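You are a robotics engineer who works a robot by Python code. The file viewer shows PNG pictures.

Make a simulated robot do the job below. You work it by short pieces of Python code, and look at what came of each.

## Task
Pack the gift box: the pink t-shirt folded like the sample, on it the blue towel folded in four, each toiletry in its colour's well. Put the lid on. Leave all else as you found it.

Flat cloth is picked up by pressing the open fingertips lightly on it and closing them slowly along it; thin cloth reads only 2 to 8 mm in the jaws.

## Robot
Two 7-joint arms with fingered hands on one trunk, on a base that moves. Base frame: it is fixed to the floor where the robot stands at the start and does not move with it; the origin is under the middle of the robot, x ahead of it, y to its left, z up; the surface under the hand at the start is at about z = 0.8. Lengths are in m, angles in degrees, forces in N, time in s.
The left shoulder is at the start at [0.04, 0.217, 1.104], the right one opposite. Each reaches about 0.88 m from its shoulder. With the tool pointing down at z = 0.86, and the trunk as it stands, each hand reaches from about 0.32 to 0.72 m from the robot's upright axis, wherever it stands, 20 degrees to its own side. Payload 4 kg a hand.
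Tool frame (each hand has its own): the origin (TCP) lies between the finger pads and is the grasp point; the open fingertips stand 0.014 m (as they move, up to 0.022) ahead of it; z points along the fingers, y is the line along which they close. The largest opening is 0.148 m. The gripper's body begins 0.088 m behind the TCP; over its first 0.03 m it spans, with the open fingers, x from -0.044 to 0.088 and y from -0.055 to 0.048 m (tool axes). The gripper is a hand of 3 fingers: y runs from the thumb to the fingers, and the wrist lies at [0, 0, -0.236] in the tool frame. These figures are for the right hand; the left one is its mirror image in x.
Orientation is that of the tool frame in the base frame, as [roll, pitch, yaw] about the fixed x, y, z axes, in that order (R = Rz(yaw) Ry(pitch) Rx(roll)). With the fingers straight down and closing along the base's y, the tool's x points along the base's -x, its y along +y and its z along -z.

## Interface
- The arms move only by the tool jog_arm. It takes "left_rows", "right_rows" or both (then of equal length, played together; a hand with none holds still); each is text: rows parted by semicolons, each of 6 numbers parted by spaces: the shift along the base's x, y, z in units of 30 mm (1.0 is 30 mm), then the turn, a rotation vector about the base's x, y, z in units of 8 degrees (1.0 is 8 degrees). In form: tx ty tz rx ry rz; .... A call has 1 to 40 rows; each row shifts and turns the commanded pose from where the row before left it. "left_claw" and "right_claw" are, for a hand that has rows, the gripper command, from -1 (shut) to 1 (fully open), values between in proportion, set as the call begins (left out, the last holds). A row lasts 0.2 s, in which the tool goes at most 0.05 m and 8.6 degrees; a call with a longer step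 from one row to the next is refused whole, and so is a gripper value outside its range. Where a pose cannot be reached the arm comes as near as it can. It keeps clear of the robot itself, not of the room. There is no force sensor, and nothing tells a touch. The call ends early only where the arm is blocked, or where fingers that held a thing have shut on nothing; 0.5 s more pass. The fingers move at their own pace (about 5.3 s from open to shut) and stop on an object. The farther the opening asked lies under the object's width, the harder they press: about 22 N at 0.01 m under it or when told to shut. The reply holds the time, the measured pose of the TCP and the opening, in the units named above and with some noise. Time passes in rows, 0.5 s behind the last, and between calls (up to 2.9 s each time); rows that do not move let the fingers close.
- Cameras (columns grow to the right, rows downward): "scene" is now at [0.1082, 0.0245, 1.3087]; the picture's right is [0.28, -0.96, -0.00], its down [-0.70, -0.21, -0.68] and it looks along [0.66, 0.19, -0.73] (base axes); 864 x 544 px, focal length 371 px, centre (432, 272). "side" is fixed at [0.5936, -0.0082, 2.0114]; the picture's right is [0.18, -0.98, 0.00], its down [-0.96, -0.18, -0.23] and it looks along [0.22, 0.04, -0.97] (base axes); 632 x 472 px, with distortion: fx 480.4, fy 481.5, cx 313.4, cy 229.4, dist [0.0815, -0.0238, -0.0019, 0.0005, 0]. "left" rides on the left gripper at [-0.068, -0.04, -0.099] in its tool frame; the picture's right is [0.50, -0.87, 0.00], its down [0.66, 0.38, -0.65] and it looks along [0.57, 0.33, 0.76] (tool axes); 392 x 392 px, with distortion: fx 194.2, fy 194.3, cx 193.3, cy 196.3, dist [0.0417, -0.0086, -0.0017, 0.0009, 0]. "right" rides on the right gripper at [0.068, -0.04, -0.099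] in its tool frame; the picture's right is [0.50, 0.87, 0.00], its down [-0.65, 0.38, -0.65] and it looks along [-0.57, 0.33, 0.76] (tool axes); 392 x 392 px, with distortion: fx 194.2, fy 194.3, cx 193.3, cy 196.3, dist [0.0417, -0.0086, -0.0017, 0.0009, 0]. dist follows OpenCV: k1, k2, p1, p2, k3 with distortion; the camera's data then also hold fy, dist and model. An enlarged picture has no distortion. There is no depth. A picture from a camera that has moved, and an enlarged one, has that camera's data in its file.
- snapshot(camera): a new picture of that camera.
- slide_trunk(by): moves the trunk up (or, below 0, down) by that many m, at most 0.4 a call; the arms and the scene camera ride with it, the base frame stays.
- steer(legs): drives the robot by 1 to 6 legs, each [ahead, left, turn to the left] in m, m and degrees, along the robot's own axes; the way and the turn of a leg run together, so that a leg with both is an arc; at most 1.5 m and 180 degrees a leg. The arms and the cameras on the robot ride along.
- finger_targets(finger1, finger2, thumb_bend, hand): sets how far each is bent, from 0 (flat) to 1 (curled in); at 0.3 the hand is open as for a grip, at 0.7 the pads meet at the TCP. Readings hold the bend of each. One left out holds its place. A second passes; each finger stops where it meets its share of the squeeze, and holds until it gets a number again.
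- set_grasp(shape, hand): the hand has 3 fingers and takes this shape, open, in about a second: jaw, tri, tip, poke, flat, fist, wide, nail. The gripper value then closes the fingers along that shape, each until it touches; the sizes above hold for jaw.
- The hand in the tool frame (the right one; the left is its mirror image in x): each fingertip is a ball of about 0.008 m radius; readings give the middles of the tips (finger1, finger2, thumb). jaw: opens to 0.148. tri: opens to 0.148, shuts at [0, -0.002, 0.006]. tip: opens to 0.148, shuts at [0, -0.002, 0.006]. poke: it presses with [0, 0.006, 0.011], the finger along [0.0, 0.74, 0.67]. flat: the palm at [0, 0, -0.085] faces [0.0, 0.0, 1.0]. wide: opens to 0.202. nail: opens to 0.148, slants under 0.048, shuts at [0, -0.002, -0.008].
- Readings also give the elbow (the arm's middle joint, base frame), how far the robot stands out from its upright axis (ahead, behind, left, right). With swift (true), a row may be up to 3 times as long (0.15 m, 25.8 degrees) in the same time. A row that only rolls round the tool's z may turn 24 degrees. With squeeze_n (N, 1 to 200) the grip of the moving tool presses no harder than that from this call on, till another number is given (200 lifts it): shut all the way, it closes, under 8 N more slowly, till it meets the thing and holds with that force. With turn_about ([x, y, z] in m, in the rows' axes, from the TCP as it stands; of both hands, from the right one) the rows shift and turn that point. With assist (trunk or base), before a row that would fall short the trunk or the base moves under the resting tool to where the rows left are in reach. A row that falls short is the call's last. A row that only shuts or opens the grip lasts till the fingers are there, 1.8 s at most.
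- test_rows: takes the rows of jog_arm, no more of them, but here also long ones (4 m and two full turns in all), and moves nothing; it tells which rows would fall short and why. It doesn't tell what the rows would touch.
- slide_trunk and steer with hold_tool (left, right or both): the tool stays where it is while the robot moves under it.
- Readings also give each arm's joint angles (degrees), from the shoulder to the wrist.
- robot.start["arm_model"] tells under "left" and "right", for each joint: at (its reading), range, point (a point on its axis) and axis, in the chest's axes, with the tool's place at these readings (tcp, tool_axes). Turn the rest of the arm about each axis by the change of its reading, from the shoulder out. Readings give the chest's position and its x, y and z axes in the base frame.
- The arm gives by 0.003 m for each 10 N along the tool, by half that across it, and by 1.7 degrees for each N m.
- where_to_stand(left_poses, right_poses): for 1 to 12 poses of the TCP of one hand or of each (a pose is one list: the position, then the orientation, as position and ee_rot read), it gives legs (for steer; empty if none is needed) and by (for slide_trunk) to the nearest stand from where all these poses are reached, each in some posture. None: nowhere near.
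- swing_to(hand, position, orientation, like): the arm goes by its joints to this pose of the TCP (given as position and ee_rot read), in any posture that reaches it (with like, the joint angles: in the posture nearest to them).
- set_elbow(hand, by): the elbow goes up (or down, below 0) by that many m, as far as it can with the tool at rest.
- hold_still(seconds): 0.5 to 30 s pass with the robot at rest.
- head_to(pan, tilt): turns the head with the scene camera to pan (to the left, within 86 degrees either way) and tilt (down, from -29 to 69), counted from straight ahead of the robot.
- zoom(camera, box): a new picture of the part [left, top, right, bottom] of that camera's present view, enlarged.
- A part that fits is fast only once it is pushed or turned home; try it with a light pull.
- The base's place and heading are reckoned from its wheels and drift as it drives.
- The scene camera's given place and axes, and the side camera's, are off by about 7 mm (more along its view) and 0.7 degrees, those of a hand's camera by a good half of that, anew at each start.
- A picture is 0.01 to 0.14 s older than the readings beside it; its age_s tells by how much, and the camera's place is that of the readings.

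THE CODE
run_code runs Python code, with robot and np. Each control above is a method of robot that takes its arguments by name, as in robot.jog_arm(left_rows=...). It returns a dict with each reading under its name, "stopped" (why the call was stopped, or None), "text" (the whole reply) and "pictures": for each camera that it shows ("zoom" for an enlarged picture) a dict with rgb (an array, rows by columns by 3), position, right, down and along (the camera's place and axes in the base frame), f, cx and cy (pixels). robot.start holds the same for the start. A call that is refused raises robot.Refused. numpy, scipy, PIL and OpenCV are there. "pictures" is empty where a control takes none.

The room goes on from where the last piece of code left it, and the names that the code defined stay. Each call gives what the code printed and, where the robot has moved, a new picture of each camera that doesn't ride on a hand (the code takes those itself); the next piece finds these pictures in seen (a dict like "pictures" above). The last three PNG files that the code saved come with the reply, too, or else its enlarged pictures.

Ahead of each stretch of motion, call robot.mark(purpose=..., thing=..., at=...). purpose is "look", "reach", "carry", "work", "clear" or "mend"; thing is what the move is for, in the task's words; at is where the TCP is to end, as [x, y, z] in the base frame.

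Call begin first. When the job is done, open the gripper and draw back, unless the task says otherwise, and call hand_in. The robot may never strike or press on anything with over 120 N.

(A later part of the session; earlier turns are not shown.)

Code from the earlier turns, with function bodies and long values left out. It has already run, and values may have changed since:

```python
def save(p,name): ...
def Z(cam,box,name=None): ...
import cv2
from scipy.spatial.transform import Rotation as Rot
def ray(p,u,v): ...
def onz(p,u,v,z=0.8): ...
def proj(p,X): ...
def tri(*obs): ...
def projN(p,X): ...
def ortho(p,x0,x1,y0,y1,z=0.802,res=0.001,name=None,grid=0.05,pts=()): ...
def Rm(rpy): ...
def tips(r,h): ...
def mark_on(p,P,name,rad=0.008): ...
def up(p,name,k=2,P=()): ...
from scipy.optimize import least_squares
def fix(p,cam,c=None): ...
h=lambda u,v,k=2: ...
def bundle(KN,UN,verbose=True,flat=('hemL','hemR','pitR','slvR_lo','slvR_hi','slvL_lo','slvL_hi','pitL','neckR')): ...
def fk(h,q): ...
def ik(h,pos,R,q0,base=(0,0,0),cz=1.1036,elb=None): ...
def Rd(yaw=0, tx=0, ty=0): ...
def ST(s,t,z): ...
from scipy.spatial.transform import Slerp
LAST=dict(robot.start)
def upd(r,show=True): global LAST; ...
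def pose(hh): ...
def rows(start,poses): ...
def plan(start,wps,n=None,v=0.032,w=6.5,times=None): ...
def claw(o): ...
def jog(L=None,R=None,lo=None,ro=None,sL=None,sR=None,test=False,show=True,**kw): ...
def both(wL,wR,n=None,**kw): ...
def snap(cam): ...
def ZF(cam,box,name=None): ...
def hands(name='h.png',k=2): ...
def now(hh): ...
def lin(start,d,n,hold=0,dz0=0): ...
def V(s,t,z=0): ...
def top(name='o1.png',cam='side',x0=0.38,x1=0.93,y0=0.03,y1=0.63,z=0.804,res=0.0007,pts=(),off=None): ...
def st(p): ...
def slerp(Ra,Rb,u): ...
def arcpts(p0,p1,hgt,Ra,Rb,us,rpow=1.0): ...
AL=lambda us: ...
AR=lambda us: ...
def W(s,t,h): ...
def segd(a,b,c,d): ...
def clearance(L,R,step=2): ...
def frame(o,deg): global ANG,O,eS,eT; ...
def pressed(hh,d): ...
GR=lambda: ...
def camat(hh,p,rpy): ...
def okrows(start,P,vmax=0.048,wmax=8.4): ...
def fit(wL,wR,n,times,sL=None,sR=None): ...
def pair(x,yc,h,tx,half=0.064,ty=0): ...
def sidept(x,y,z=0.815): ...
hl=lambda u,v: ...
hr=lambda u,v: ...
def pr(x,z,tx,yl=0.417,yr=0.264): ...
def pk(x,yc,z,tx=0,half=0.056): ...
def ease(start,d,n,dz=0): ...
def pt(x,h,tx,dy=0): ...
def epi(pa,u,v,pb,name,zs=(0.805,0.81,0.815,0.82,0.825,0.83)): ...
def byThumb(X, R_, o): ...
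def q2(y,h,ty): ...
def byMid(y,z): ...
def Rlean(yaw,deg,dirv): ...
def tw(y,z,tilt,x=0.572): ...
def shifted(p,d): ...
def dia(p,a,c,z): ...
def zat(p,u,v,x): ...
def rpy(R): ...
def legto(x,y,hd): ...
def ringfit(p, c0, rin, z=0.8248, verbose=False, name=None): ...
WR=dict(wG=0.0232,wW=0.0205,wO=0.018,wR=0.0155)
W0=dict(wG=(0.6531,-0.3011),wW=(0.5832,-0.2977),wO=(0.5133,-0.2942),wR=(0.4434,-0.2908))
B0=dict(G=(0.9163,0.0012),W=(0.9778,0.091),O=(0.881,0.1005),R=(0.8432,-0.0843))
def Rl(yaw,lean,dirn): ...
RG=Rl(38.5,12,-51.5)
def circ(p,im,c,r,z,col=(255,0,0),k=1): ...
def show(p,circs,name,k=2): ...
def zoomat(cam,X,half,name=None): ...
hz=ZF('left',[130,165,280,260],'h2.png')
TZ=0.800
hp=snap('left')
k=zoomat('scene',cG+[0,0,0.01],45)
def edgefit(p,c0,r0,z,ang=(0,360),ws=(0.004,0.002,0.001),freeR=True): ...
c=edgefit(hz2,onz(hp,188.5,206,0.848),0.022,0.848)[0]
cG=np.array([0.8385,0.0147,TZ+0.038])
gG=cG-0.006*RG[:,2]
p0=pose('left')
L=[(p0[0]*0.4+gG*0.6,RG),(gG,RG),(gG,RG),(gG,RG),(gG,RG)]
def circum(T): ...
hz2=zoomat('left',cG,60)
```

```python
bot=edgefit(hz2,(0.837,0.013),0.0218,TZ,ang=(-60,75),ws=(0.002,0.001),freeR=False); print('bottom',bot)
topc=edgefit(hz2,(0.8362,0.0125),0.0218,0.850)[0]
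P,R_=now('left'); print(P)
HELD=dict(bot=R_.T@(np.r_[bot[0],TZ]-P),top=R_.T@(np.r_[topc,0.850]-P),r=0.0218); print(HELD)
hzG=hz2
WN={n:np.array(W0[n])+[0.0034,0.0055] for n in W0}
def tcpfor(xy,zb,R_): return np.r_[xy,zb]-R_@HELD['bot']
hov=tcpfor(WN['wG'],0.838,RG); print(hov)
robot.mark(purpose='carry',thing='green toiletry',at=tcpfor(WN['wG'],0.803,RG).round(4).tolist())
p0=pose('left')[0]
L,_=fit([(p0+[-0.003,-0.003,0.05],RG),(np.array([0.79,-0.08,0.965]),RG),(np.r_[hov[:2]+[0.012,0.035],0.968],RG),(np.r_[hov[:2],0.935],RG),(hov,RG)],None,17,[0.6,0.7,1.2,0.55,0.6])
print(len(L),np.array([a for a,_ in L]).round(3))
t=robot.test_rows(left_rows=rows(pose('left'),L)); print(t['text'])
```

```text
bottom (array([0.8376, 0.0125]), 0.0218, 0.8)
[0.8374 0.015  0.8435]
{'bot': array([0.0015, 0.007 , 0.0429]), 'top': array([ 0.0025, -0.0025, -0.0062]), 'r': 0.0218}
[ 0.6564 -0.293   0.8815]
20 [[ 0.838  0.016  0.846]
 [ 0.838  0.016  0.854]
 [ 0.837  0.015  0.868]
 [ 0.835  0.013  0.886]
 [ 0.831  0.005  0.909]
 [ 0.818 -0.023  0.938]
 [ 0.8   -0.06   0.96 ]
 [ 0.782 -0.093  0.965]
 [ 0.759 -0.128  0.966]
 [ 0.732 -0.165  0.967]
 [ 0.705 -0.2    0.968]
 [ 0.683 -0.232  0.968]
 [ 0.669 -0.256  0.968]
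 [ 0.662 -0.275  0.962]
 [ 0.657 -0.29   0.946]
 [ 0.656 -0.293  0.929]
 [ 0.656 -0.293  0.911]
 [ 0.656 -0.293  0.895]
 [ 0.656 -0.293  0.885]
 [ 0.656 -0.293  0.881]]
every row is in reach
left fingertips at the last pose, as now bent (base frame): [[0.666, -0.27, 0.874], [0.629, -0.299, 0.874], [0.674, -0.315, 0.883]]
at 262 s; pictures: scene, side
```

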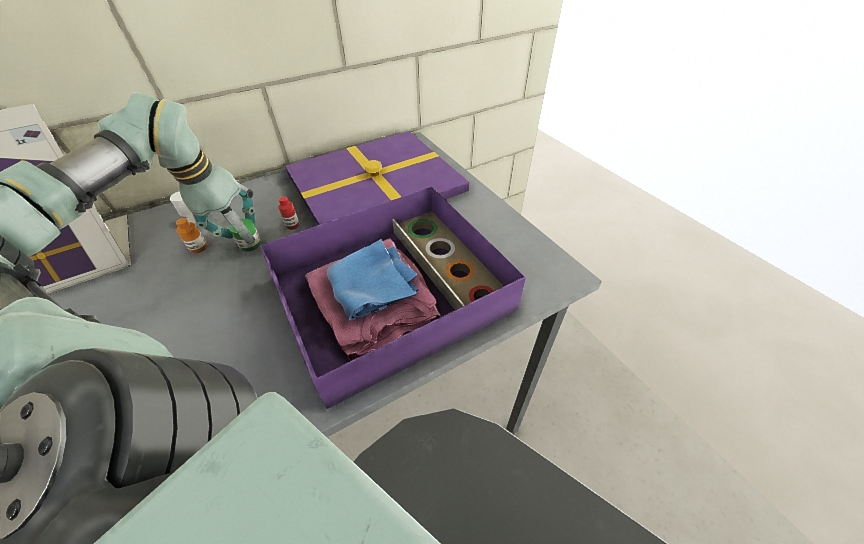

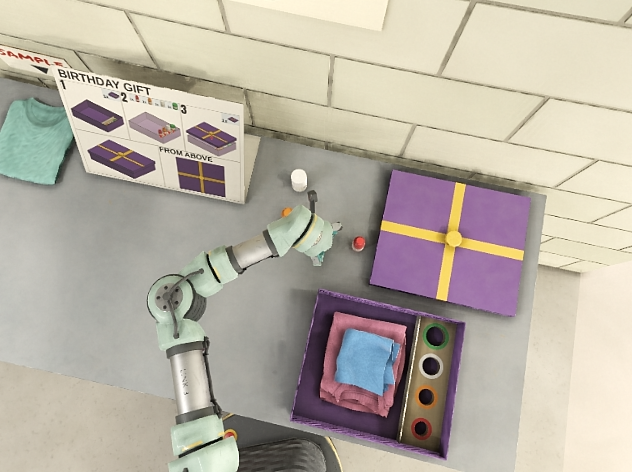

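```python
jog(L)
def lineup(n,zoomh=70):
    global kz,hz3,P,R_,bt,tp
    P,R_=now('left'); bt=P+R_@HELD['bot']; tp=P+R_@HELD['top']; c=np.r_[WN[n],0.8248]
    print('TCP',P.round(4),'bottom',bt.round(4),'top',tp.round(4),'well',c.round(4))
    cs=[(bt,HELD['r'],bt[2]),(tp,HELD.get('rt',HELD['r']),tp[2]),(c,WR[n]+0.008,0.8248,(0,0,255)),(c,WR[n],0.8248,(0,0,255))]
    hz3=zoomat('left',(bt+tp)/2,zoomh); show(hz3,cs,'h2.png')
    kz=zoomat('scene',bt+[0,0,0.005],42); show(kz,cs,'k.png',1)
lineup('wG')
```

```text
t 266.2 stopped None base [0.0789, 0.073, -70.6] chest [0.0813, 0.0681, 1.1018]
  left [0.6557, -0.2937, 0.8817] [-168.1, 0.1, -141.6] open 0.0418 bend [0.6, 0.59, 0.58] q [96.6, 62.6, -97.2, 94.6, -126.1, 97.0, 22.4]
  right [-0.0641, -0.4457, 0.9649] [-180.0, 0.1, -132.5] open 0.0747 bend [0.5, 0.5, 0.5] q [128.5, 54.1, -124.1, 111.2, -100.0, 97.2, -8.7]
TCP [ 0.6556 -0.2942  0.8814] bottom [ 0.6559 -0.2967  0.8379] top [ 0.6544 -0.2967  0.8879] well [ 0.6565 -0.2956  0.8248]
at 266 s; pictures: scene, side, h2.png, k.png
```

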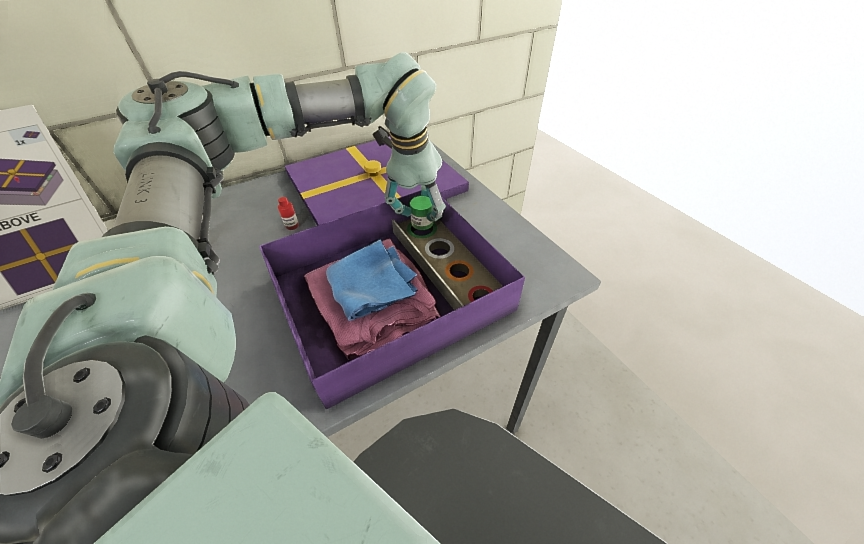

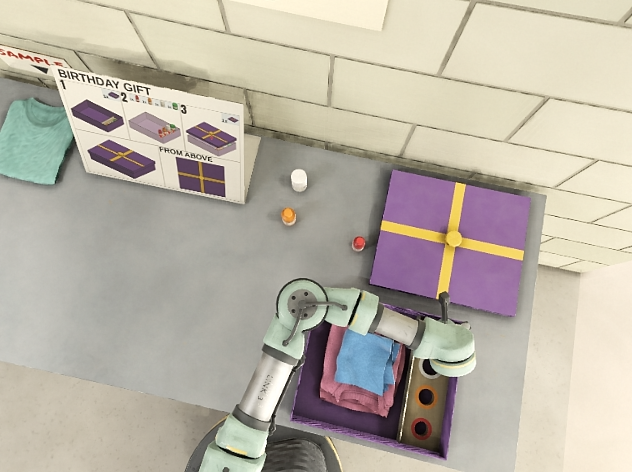

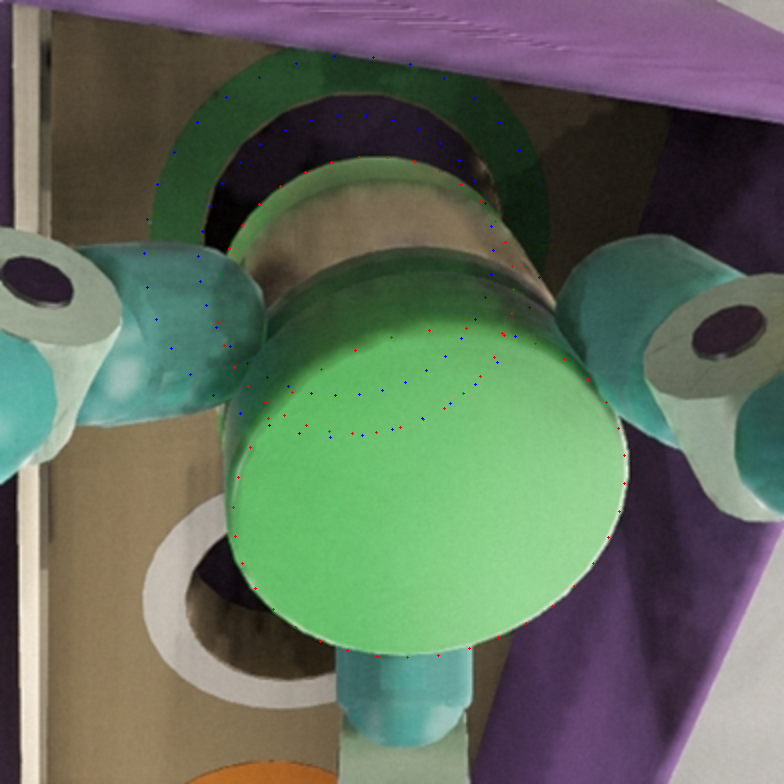

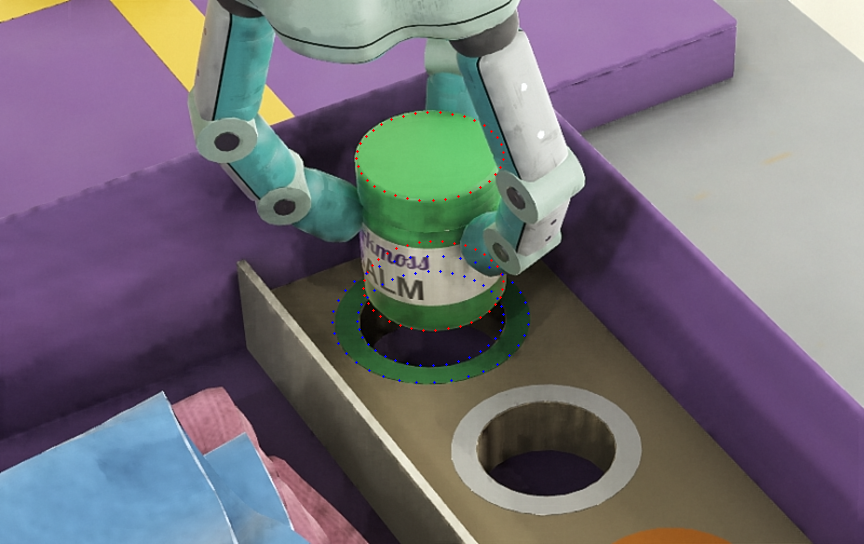

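```python
def tri2(pa,ca,za,pb,cb,zb):
    ua=proj(pa,np.r_[ca,za]); ub=proj(pb,np.r_[cb,zb]); return tri((pa,*ua),(pb,*ub))
hw=snap('left')
for z in (0.8248,0.8225):
    a=edgefit(hz3,WN['wG']+[0.003,0],0.023,z,ang=(-60,95),ws=(0.003,0.0015,0.001)); a2=edgefit(hz3,WN['wG']+[0.003,0],0.023,z,ang=(-60,95),ws=(0.003,0.0015,0.001),freeR=False)
    s=edgefit(kz,WN['wG'],0.031,z,ang=(50,250),ws=(0.003,0.0015,0.001)); s2=edgefit(kz,WN['wG'],0.031,z,ang=(50,250),ws=(0.003,0.0015,0.001),freeR=False)
    print(z,'G hand',a,a2,'scene',s,s2,tri2(hz3,a2[0],z,kz,s2[0],z))
    a=edgefit(hz3,WN['wW']+[0.003,0],0.0285,z,ang=(30,190),ws=(0.003,0.0015,0.001),freeR=False); s=edgefit(kz,WN['wW'],0.0285,z,ws=(0.003,0.0015,0.001))
    print('  W hand',a,'scene',s,tri2(hz3,a[0],z,kz,s[0],z))
a=edgefit(hz3,bt,0.0218,bt[2],ang=(-60,75),ws=(0.002,0.001),freeR=False); s=edgefit(kz,bt,0.0218,bt[2],ang=(70,220),ws=(0.002,0.001),freeR=False); print('bottom',a,s,tri2(hz3,a[0],bt[2],kz,s[0],bt[2]))
a=edgefit(hz3,tp,0.0218,tp[2],ws=(0.002,0.001)); s=edgefit(kz,tp,0.0218,tp[2],ws=(0.002,0.001)); print('top',a,s,tri2(hz3,a[0],tp[2],kz,s[0],tp[2]))
print(kz['position'],hz3['position'])
```

```text
0.8248 G hand (array([ 0.6594, -0.2962]), 0.023, 0.96) (array([ 0.6594, -0.2962]), 0.023, 0.98) scene (array([ 0.6557, -0.2955]), 0.0309, 0.97) (array([ 0.6559, -0.2956]), 0.031, 0.93) (array([ 0.6584, -0.2968,  0.8224]), [0.0002, 0.0002])
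  W hand (array([ 0.59 , -0.293]), 0.0285, 0.93) scene (array([ 0.5864, -0.2923]), 0.0284, 0.97) (array([ 0.5882, -0.2934,  0.8227]), [0.0001, 0.0001])
0.8225 G hand (array([ 0.6586, -0.2966]), 0.0233, 0.96) (array([ 0.6589, -0.2965]), 0.023, 0.92) scene (array([ 0.6581, -0.2969]), 0.031, 0.96) (array([ 0.6581, -0.2969]), 0.031, 0.99) (array([ 0.6586, -0.2969,  0.822 ]), [0.0003, 0.0003])
  W hand (array([ 0.588 , -0.2929]), 0.0285, 0.96) scene (array([ 0.5884, -0.2936]), 0.0285, 0.97) (array([ 0.5881, -0.2931,  0.8228]), [0.0003, 0.0003])
bottom (array([ 0.656, -0.297]), 0.0218, 0.8) (array([ 0.6556, -0.2974]), 0.0218, 0.56) (array([ 0.6558, -0.2973,  0.8377]), [0.0002, 0.0002])
top (array([ 0.6549, -0.2966]), 0.022, 0.75) (array([ 0.6549, -0.2968]), 0.0224, 0.53) (array([ 0.6549, -0.2967,  0.8879]), [0.0001, 0.0001])
[0.1501 0.0019 1.314 ] [ 0.7207 -0.2672  0.9838]
at 266 s; pictures: none, as the robot has not moved
```

```python
ZT=0.8225
WN={n:np.array(W0[n])+[0.0052,0.0044] for n in W0}
def rel(d,n=3,hand='left',prof=None,**kw):
    p,R_=pose(hand); d=np.array(d,float); f=prof or [(1-np.cos(np.pi*(i+1)/n))/2 for i in range(n)]
    W=[(p+d*np.array(a),R_) for a in f]
    return jog(W,**kw) if hand=='left' else jog(None,W,**kw)
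def lineup(n,zoomh=70,ah=(-60,95),asc=(50,250),pics=True):
    global kz,hz3,P,R_,bt,tp
    P,R_=now('left'); bt=P+R_@HELD['bot']; tp=P+R_@HELD['top']; c=np.r_[WN[n],ZT]
    print('TCP',P.round(4),'bottom',bt.round(4),'top',tp.round(4),'well',c.round(4))
    cs=[(bt,HELD['r'],bt[2]),(tp,HELD.get('rt',HELD['r']),tp[2]),(c,WR[n]+0.008,ZT,(0,0,255)),(c,WR[n],ZT,(0,0,255))]
    hz3=zoomat('left',(bt+tp)/2,zoomh); kz=zoomat('scene',bt+[0,0,0.01],42)
    if pics: show(hz3,cs,'h2.png'); show(kz,cs,'k.png',1)
    e=dict(ws=(0.003,0.0015,0.001),freeR=False)
    print('well hand',edgefit(hz3,c,WR[n]+0.008,ZT,ang=ah,**e),'scene',edgefit(kz,c,WR[n]+0.008,ZT,ang=asc,**e))
    e['ws']=(0.0015,0.001)
    print('bottom hand',edgefit(hz3,bt,HELD['r'],bt[2],ang=(ah[0],ah[1]-20),**e),'scene',edgefit(kz,bt,HELD['r'],bt[2],ang=(70,220),**e))
rel([0.0027,0.0005,-0.013],prof=[(0.6,0.6,0.3),(1,1,0.75),(1,1,1)])
lineup('wG')
```

```text
t 267.1 stopped None base [0.0789, 0.073, -70.6] chest [0.0813, 0.0681, 1.1018]
  left [0.659, -0.293, 0.8686] [-168.1, 0.1, -141.5] open 0.0418 bend [0.6, 0.59, 0.58] q [94.8, 62.8, -97.0, 94.2, -126.2, 95.1, 22.9]
  right [-0.064, -0.4456, 0.9649] [-180.0, 0.1, -132.5] open 0.0747 bend [0.5, 0.5, 0.5] q [128.5, 54.1, -124.1, 111.2, -100.0, 97.2, -8.7]
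TCP [ 0.6588 -0.2936  0.8683] bottom [ 0.659  -0.2961  0.8248] top [ 0.6576 -0.2961  0.8748] well [ 0.6583 -0.2967  0.8225]
well hand (array([ 0.6588, -0.2967]), 0.031, 0.42) scene (array([ 0.6581, -0.297 ]), 0.031, 0.93)
bottom hand (array([ 0.6593, -0.2964]), 0.0218, 0.84) scene (array([ 0.6592, -0.2966]), 0.0218, 0.56)
at 267 s; pictures: scene, side, h2.png, k.png
```

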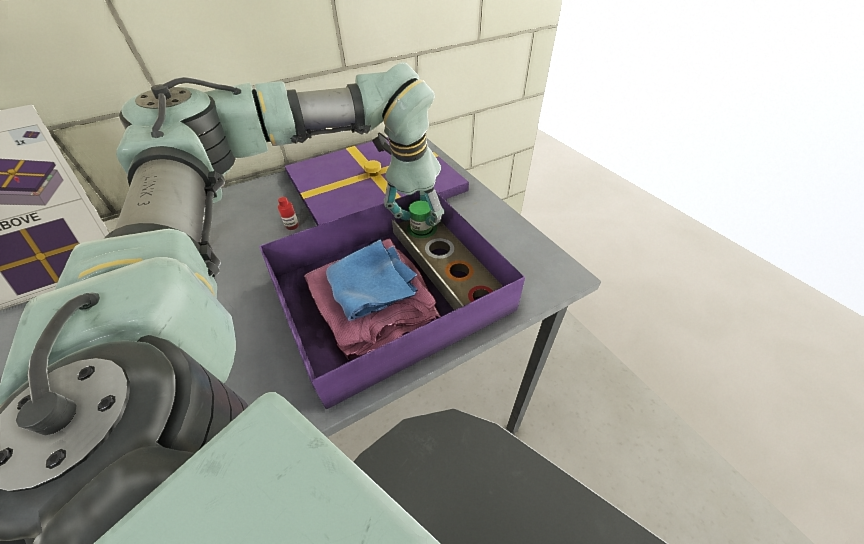

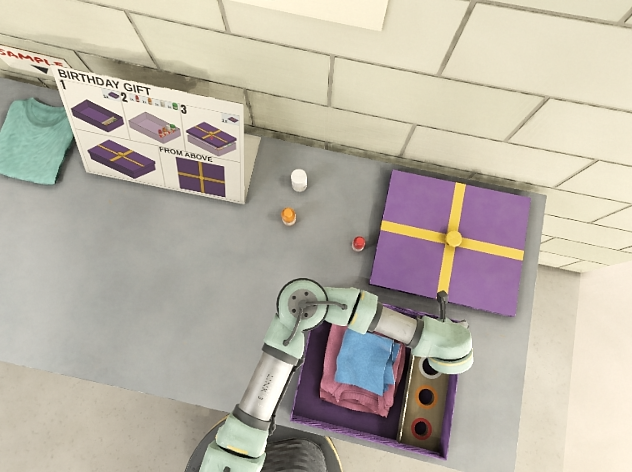

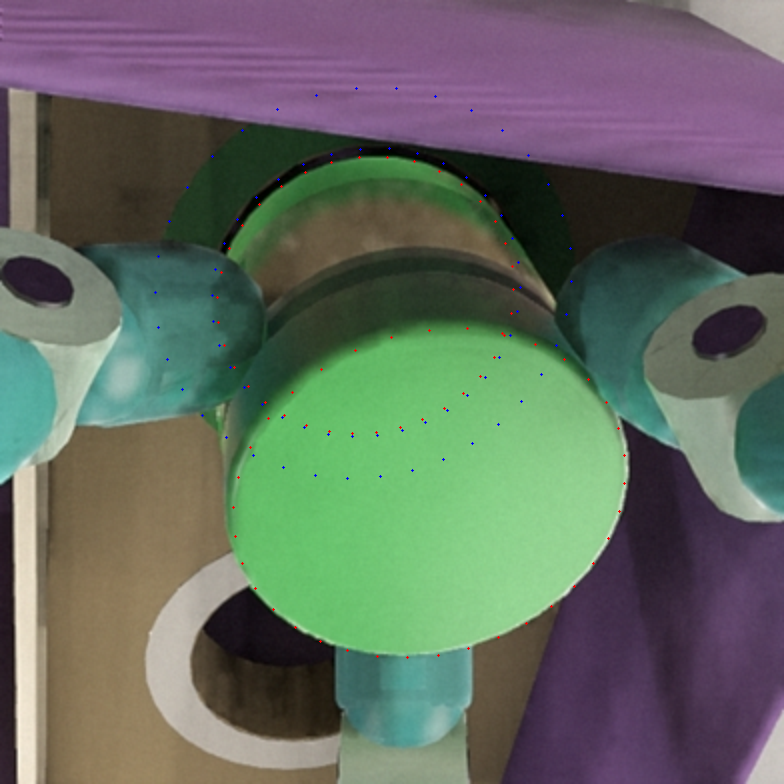

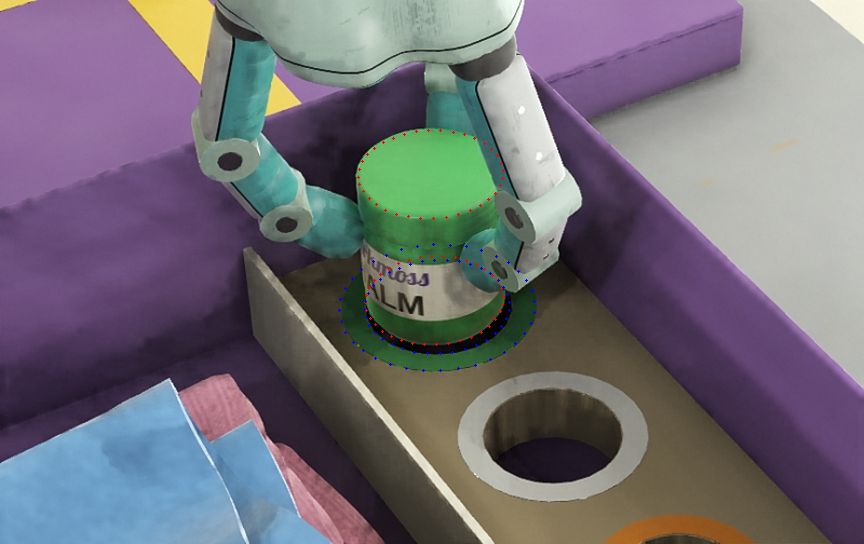

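```python
rel([-0.0004,-0.0002,-0.0205],prof=[(1,1,0.12),(1,1,0.35),(1,1,0.62),(1,1,0.86),(1,1,1)])
lineup('wG')
```

```text
t 268.5 stopped None base [0.0789, 0.073, -70.6] chest [0.0813, 0.0681, 1.1018]
  left [0.6579, -0.2933, 0.8483] [-168.1, 0.1, -141.5] open 0.0418 bend [0.6, 0.59, 0.58] q [92.1, 62.6, -96.8, 94.2, -126.6, 92.4, 24.6]
  right [-0.064, -0.4456, 0.9649] [-180.0, 0.1, -132.5] open 0.0747 bend [0.5, 0.5, 0.5] q [128.5, 54.1, -124.1, 111.2, -100.0, 97.2, -8.7]
TCP [ 0.6577 -0.2937  0.848 ] bottom [ 0.6579 -0.2963  0.8045] top [ 0.6565 -0.2963  0.8545] well [ 0.6583 -0.2967  0.8225]
well hand (array([ 0.6582, -0.296 ]), 0.031, 0.46) scene (array([ 0.6581, -0.297 ]), 0.031, 0.72)
bottom hand (array([ 0.6591, -0.2961]), 0.0218, 0.33) scene (array([ 0.6575, -0.2955]), 0.0218, 0.58)
at 269 s; pictures: scene, side, h2.png, k.png
```

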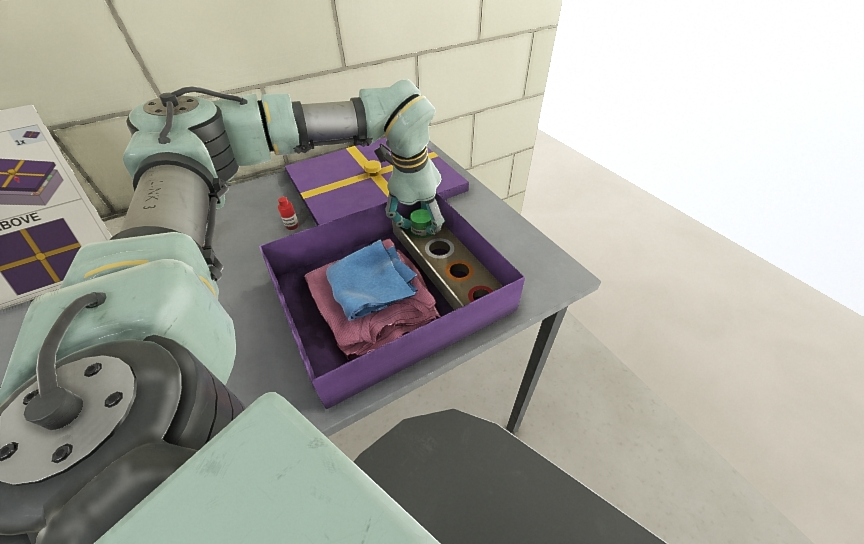

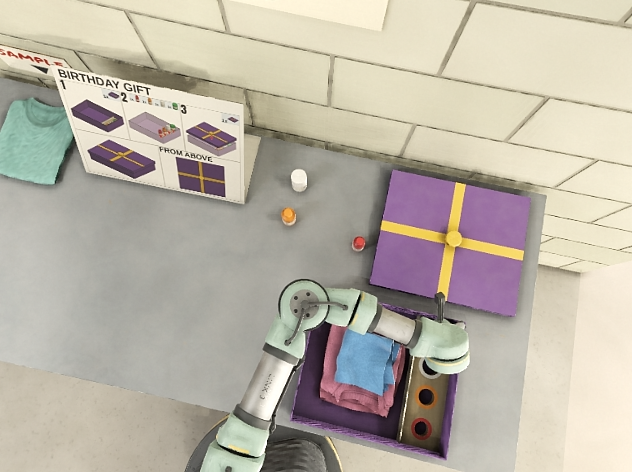

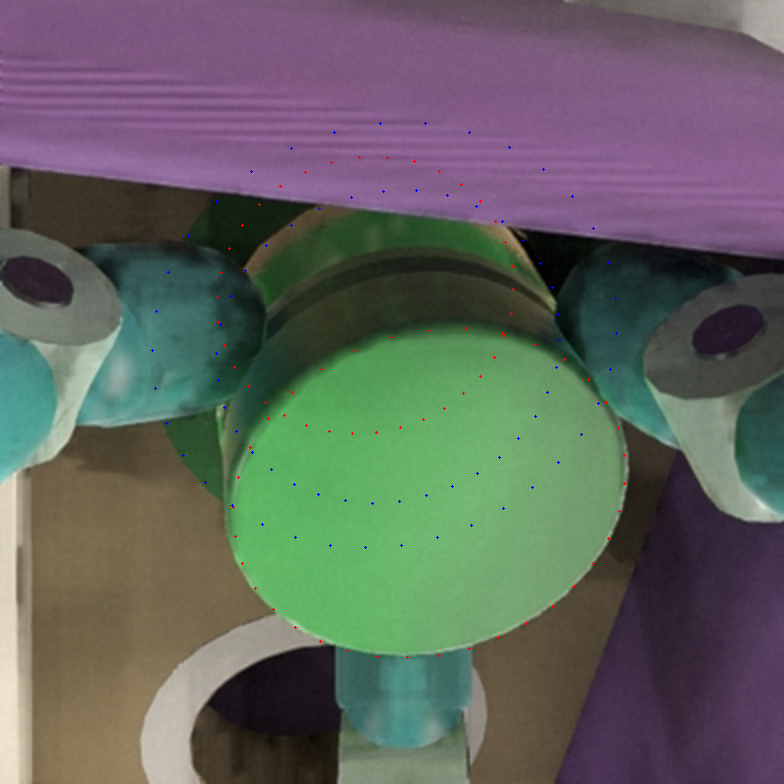

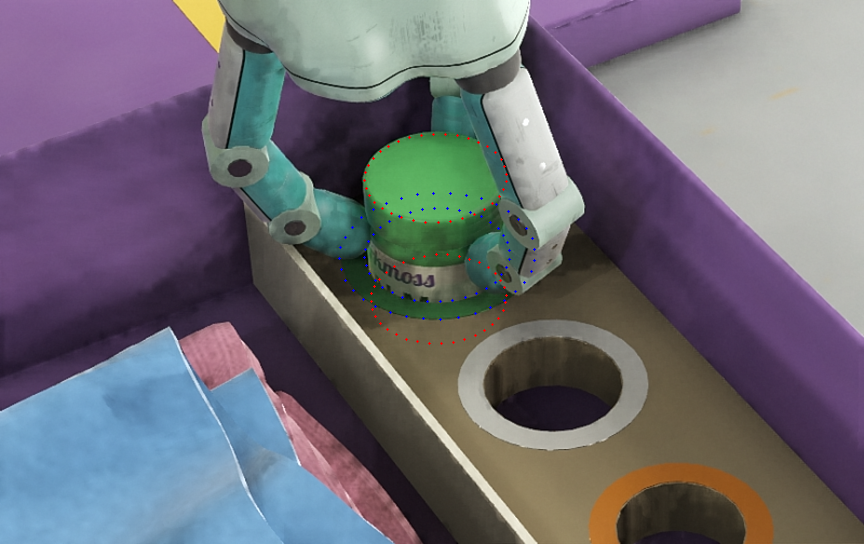

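```python
p0=pose('left')[0]
robot.mark(purpose='clear',thing='green toiletry',at=(p0+[0,0,0.06]).round(4).tolist())
rel([-0.004,0.004,0.065],prof=[(0,0,0),(0,0,0),(0,0,0.05),(0.1,0.1,0.25),(0.3,0.3,0.6),(1,1,1)],lo=0.051)
kz=zoomat('scene',np.r_[WN['wG'],0.85],42); show(kz,[(WN['wG'],0.0218,0.8525),(WN['wG'],0.031,ZT,(0,0,255))],'k.png',1)
b=ZF('side',[270,160,385,262]); print(onz(b,183,77,0.868),onz(b,132,243,0.871),onz(b,466.5,371,0.871)); show(b,[(B0['W'],0.0195,0.870),(B0['O'],0.01,0.871),(B0['R'],0.009,0.871)],'b.png',1)
```

```text
t 270.9 stopped None base [0.0788, 0.073, -70.6] chest [0.081, 0.0684, 1.1018]
  left [0.654, -0.2891, 0.9134] [-168.0, 0.1, -141.5] open 0.0518 bend [0.56, 0.57, 0.56] q [100.3, 63.0, -96.5, 95.3, -126.3, 101.9, 19.9]
  right [-0.0643, -0.4455, 0.9649] [-180.0, 0.1, -132.5] open 0.0747 bend [0.5, 0.5, 0.5] q [128.4, 54.0, -124.1, 111.2, -100.0, 97.2, -8.7]
[0.9778 0.0909 0.868 ] [0.8812 0.1006 0.871 ] [ 0.8436 -0.0842  0.871 ]
at 271 s; pictures: scene, side, k.png, b.png
```

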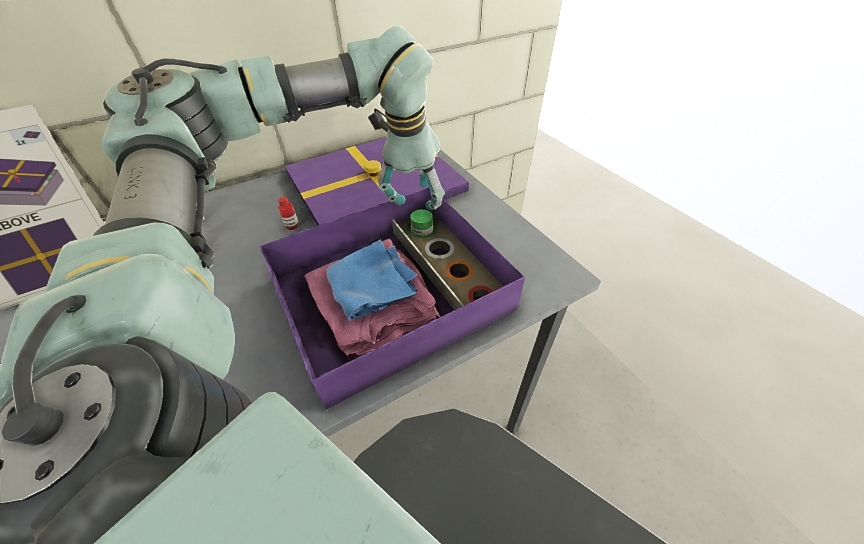

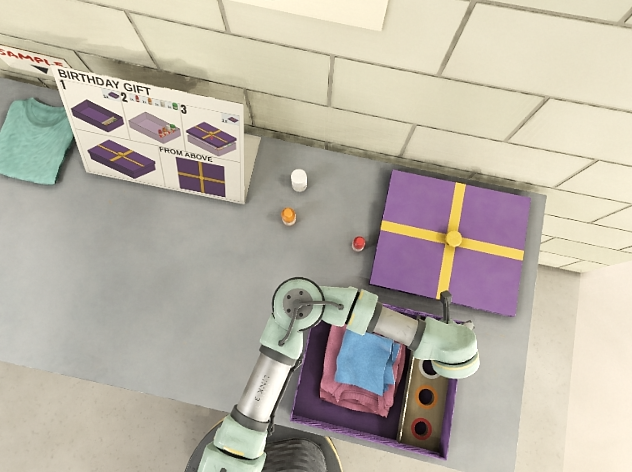

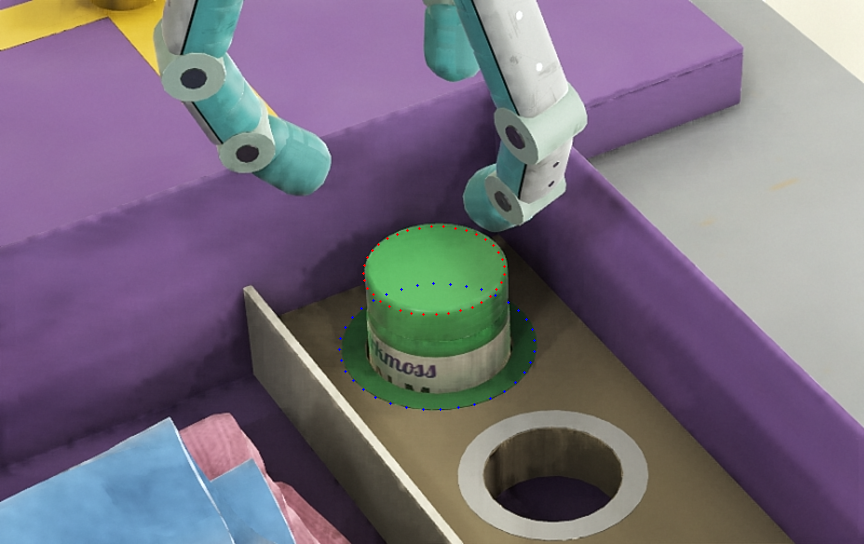

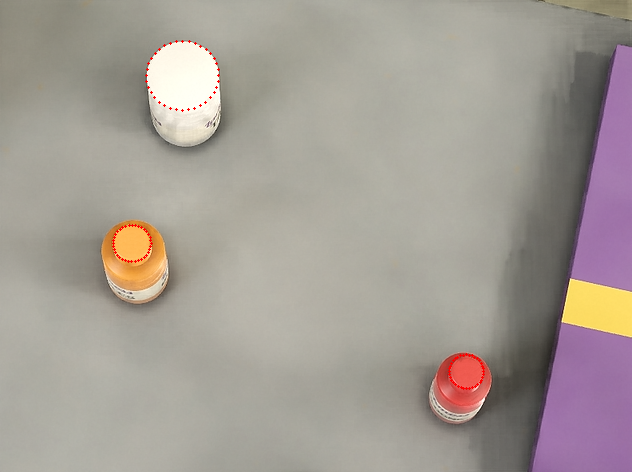

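```python
OFF=np.array([0.0048,0.0035,0])
RW=Rl(57.5,15,0); cW=np.r_[B0['W'],0.856]+OFF; gW=cW-0.006*RW[:,2]; pre=gW+[0,0,0.042]
L,_=fit([(np.array([0.72,-0.21,0.94]),Rl(42,12,-40)),(np.array([0.94,0.05,0.94]),Rl(55,15,-3)),(pre,RW)],None,14,[0.45,1.2,0.45])
print(len(L)); t=robot.test_rows(left_rows=rows(pose('left'),L+[(gW,RW)])); print(t['text'])
if 'every row' in t['text']:
    robot.mark(purpose='reach',thing='white toiletry',at=gW.round(4).tolist())
    jog(L,lo=0.060)
    hz=zoomat('left',cW,70); print(edgefit(hz,cW,0.0195,0.87)); show(hz,[(cW,0.0195,0.87),(cW,0.0195,TZ)],'h2.png')
    k=zoomat('scene',cW,42); print(edgefit(k,cW,0.0195,0.87)); show(k,[(cW,0.0195,0.87),(cW,0.0195,TZ)],'k.png',1)
```

```text
17
every row is in reach
left fingertips at the last pose, as now bent (base frame): [[0.984, 0.128, 0.856], [0.955, 0.079, 0.848], [1.01, 0.076, 0.863]]
t 274.6 stopped None base [0.0789, 0.073, -70.6] chest [0.082, 0.0697, 1.1018]
  left [0.9817, 0.0946, 0.9035] [-167.0, 7.8, -121.6] open 0.0599 bend [0.54, 0.54, 0.54] q [102.3, 88.2, -94.4, 42.9, -131.6, 98.0, -37.3]
  right [-0.0635, -0.4453, 0.9651] [-180.0, 0.1, -132.5] open 0.0747 bend [0.5, 0.5, 0.5] q [128.3, 54.0, -124.1, 110.9, -99.9, 97.2, -8.9]
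(array([0.9856, 0.0959]), 0.0193, 0.9)
(array([0.9786, 0.0947]), 0.0195, 0.5)
at 275 s; pictures: scene, side, h2.png, k.png
```

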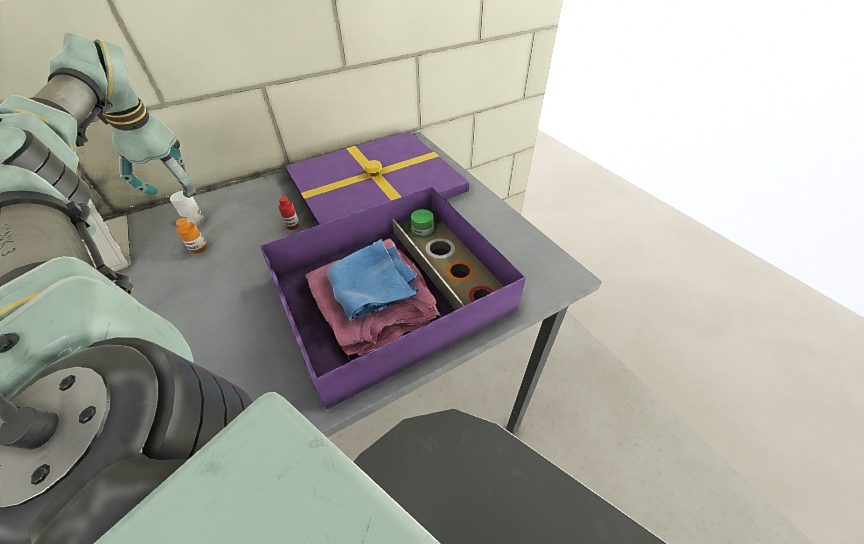

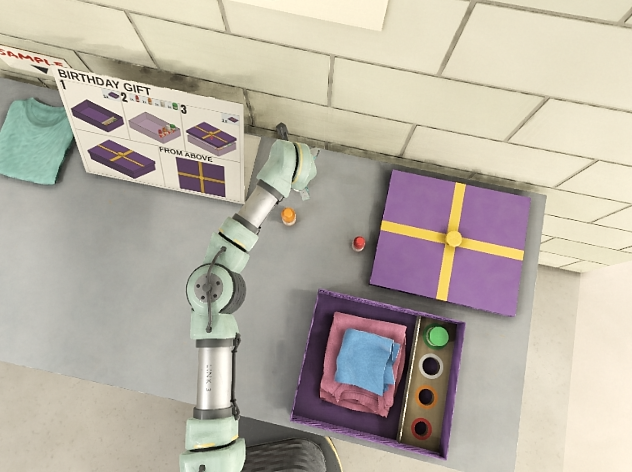

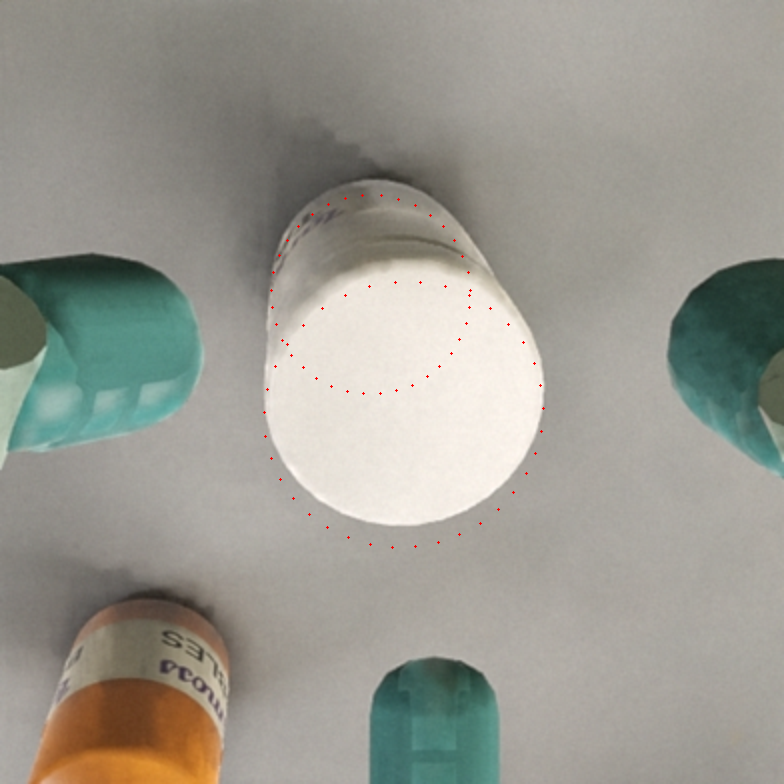

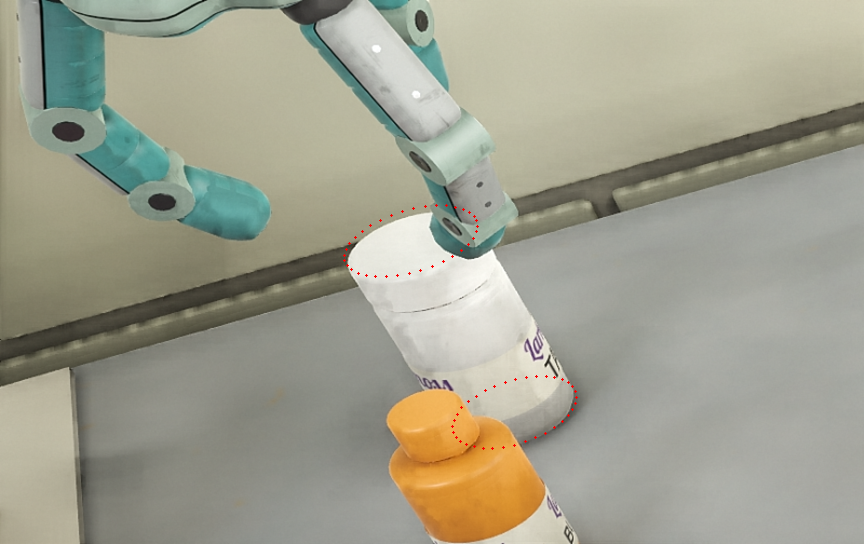

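```python
tw=tri2(hz,edgefit(hz,cW,0.0195,0.87)[0],0.87,k,edgefit(k,(0.9786,0.0947),0.0195,0.87)[0],0.87); print(tw)
ztop=tw[0][2]; c=edgefit(hz,tw[0],0.0195,ztop); print(c)
cW=np.r_[c[0],ztop-0.014]; gW=cW-0.006*RW[:,2]
robot.mark(purpose='reach',thing='white toiletry',at=gW.round(4).tolist())
d=gW-pose('left')[0]; print(d)
rel(d,prof=[(0.6,0.6,0.15),(1,1,0.5),(1,1,0.85),(1,1,1)])
hz=zoomat('left',cW,70); c2=edgefit(hz,cW,0.0195,ztop); print(c2,circum(tips(LAST,'left')))
if np.linalg.norm(c2[0]-circum(tips(LAST,'left'))[:2])<0.003:
    rel([0,0,0],n=3,lo=0.0,squeeze_n=8)
hz=zoomat('left',cW,70); print(edgefit(hz,cW,0.0195,ztop),circum(tips(LAST,'left'))); show(hz,[(cW,0.0195,ztop),(cW,0.0195,ztop-0.07)],'h2.png')
k=zoomat('scene',cW,42); show(k,[(cW,0.0195,ztop),(cW,0.0195,ztop-0.07)],'k.png',1)
```

```text
(array([0.9847, 0.0949, 0.8666]), [0.0002, 0.0002])
(array([0.9847, 0.0951]), 0.0197, 0.9)
[ 0.0014  0.0005 -0.0451]
t 275.8 stopped None base [0.0789, 0.073, -70.6] chest [0.0819, 0.0697, 1.1019]
  left [0.983, 0.0955, 0.8583] [-167.0, 7.9, -121.6] open 0.0599 bend [0.54, 0.54, 0.54] q [93.5, 88.3, -98.0, 42.5, -118.2, 86.8, -31.9]
  right [-0.0635, -0.4453, 0.9651] [-180.0, 0.1, -132.5] open 0.0747 bend [0.5, 0.5, 0.5] q [128.3, 54.0, -124.1, 110.9, -99.9, 97.2, -8.9]
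(array([0.984 , 0.0948]), 0.0198, 0.72) [0.9848 0.0965 0.0376]
t 277.8 stopped None base [0.0789, 0.073, -70.6] chest [0.0819, 0.0697, 1.1018]
  left [0.9829, 0.0955, 0.8583] [-167.0, 7.9, -121.7] open 0.0359 bend [0.61, 0.6, 0.6] q [93.5, 88.3, -98.0, 42.5, -118.2, 86.8, -32.0]
  right [-0.0635, -0.4453, 0.9651] [-180.0, 0.1, -132.5] open 0.0747 bend [0.5, 0.5, 0.5] q [128.3, 54.0, -124.1, 110.9, -99.9, 97.2, -8.9]
(array([0.9831, 0.0939]), 0.0197, 0.68) [0.9836 0.0953 0.0252]
at 278 s; pictures: scene, side, h2.png, k.png
```

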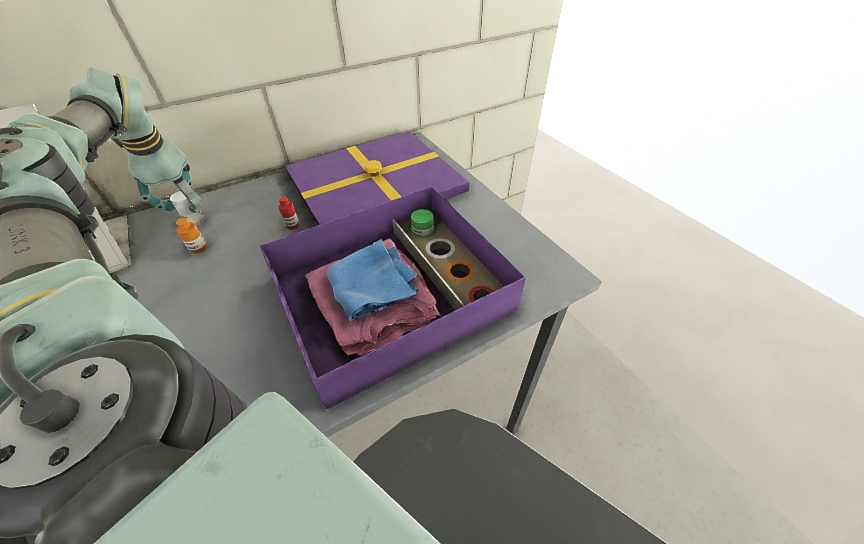

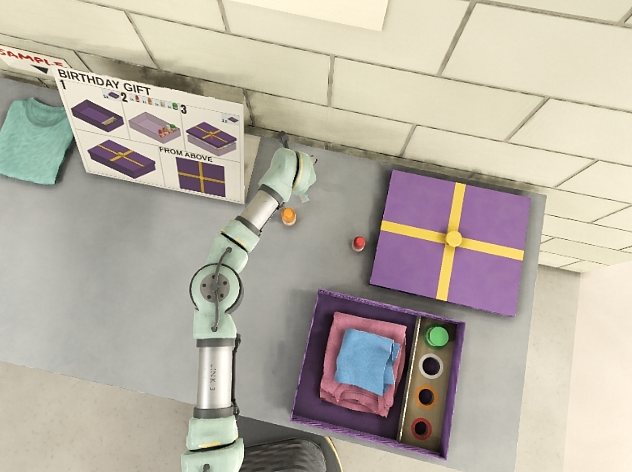

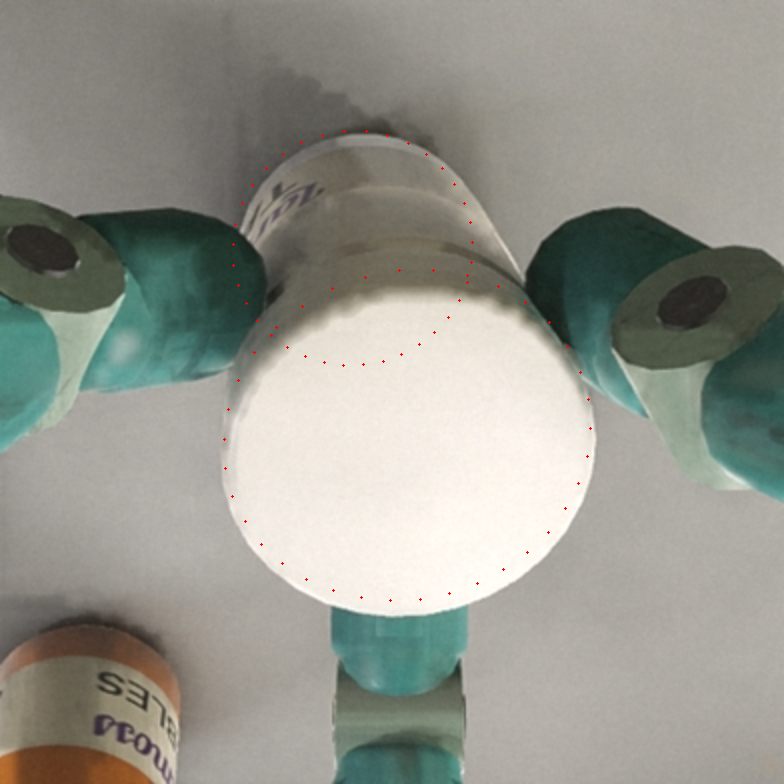

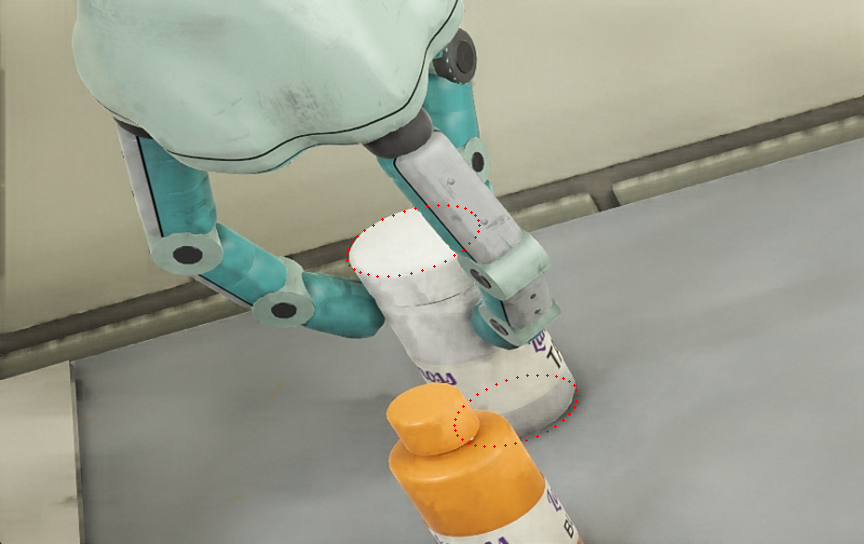

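```python
def note_held(hz,c,r,ztop,zb,ang,rt=None):
    global HELD
    topc=edgefit(hz,c,rt or r,ztop); bot=edgefit(hz,topc[0],r,zb,ang=ang,ws=(0.003,0.0015,0.001),freeR=False); print('top',topc,'bottom',bot)
    P,R_=now('left'); HELD=dict(bot=R_.T@(np.r_[bot[0],zb]-P),top=R_.T@(np.r_[topc[0],ztop]-P),r=r,rt=rt or r); print(HELD)
note_held(hz,(0.9838,0.0944),0.0193,0.868,0.798,(-35,90))
def carry(n,R_,zb=0.829,zc=0.905,nrows=18):
    p0,R0=pose('left'); hov=tcpfor(WN[n],zb,R_); zt=zc+(hov[2]-zb)+0.01; u=(hov-p0)[:2]; u/=np.linalg.norm(u)
    S=Slerp([0,1],Rot.from_matrix([R0,R_])); Rm_=lambda a:S(a).as_matrix()
    wp=[(np.r_[p0[:2]+u*0.004,p0[2]+0.05],R0),(np.r_[p0[:2]+u*0.09,zt-0.003],Rm_(0.2)),(np.r_[hov[:2]-u*0.04,zt],Rm_(0.95)),(np.r_[hov[:2],zt-0.04],R_),(hov,R_)]
    D=np.linalg.norm((hov-p0)[:2])
    L,_=fit(wp,None,nrows,[0.6,0.7,(D-0.13)/0.19,0.55,0.65])
    t=robot.test_rows(left_rows=rows(pose('left'),L)); print(len(L),t['text']); return L,'every row' in t['text']
L,ok=carry('wW',RW); print(np.array([a for a,_ in L]).round(3))
if ok:
    robot.mark(purpose='carry',thing='white toiletry',at=tcpfor(WN['wW'],0.803,RW).round(4).tolist())
    jog(L); lineup('wW',ah=(-40,110))
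```

```text
top (array([0.9836, 0.0944]), 0.0194, 0.68) bottom (array([0.9854, 0.094 ]), 0.0193, 0.86)
{'bot': array([0.0074, 0.0112, 0.0586]), 'top': array([-0.0016, -0.0029, -0.0094]), 'r': 0.0193, 'rt': 0.0193}
27 every row is in reach
left fingertips at the last pose, as now bent (base frame): [[0.588, -0.269, 0.883], [0.565, -0.306, 0.878], [0.608, -0.307, 0.889]]
[[ 0.983  0.095  0.86 ]
 [ 0.983  0.095  0.866]
 [ 0.982  0.095  0.876]
 [ 0.982  0.094  0.89 ]
 [ 0.98   0.093  0.908]
 [ 0.971  0.084  0.93 ]
 [ 0.951  0.064  0.954]
 [ 0.927  0.041  0.97 ]
 [ 0.904  0.019  0.972]
 [ 0.878 -0.007  0.973]
 [ 0.848 -0.037  0.974]
 [ 0.816 -0.068  0.974]
 [ 0.782 -0.101  0.974]
 [ 0.749 -0.134  0.975]
 [ 0.716 -0.166  0.975]
 [ 0.685 -0.196  0.975]
 [ 0.658 -0.223  0.975]
 [ 0.634 -0.246  0.975]
 [ 0.616 -0.264  0.975]
 [ 0.601 -0.278  0.967]
 [ 0.589 -0.29   0.948]
 [ 0.586 -0.293  0.931]
 [ 0.586 -0.293  0.916]
 [ 0.586 -0.293  0.904]
 [ 0.586 -0.293  0.896]
 [ 0.586 -0.293  0.891]
 [ 0.586 -0.293  0.889]]
t 284.1 stopped None base [0.0789, 0.073, -70.6] chest [0.081, 0.0679, 1.1023]
  left [0.5858, -0.2933, 0.8896] [-167.2, 8.0, -121.7] open 0.0359 bend [0.61, 0.6, 0.6] q [92.0, 53.0, -89.8, 102.3, -144.1, 122.5, 43.8]
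  right [-0.0644, -0.4457, 0.9648] [-180.0, 0.1, -132.5] open 0.0747 bend [0.5, 0.5, 0.5] q [128.4, 54.1, -124.1, 111.3, -100.0, 97.2, -8.7]
TCP [ 0.5857 -0.2943  0.8892] bottom [ 0.5881 -0.2946  0.8291] top [ 0.5864 -0.2945  0.8991] well [ 0.5884 -0.2933  0.8225]
well hand (array([ 0.589 , -0.2932]), 0.0285, 0.96) scene (array([ 0.5884, -0.2936]), 0.0285, 0.97)
bottom hand (array([ 0.5889, -0.2945]), 0.0193, 0.8) scene (array([ 0.5899, -0.2957]), 0.0193, 0.94)
at 284 s; pictures: scene, side, h2.png, k.png
```

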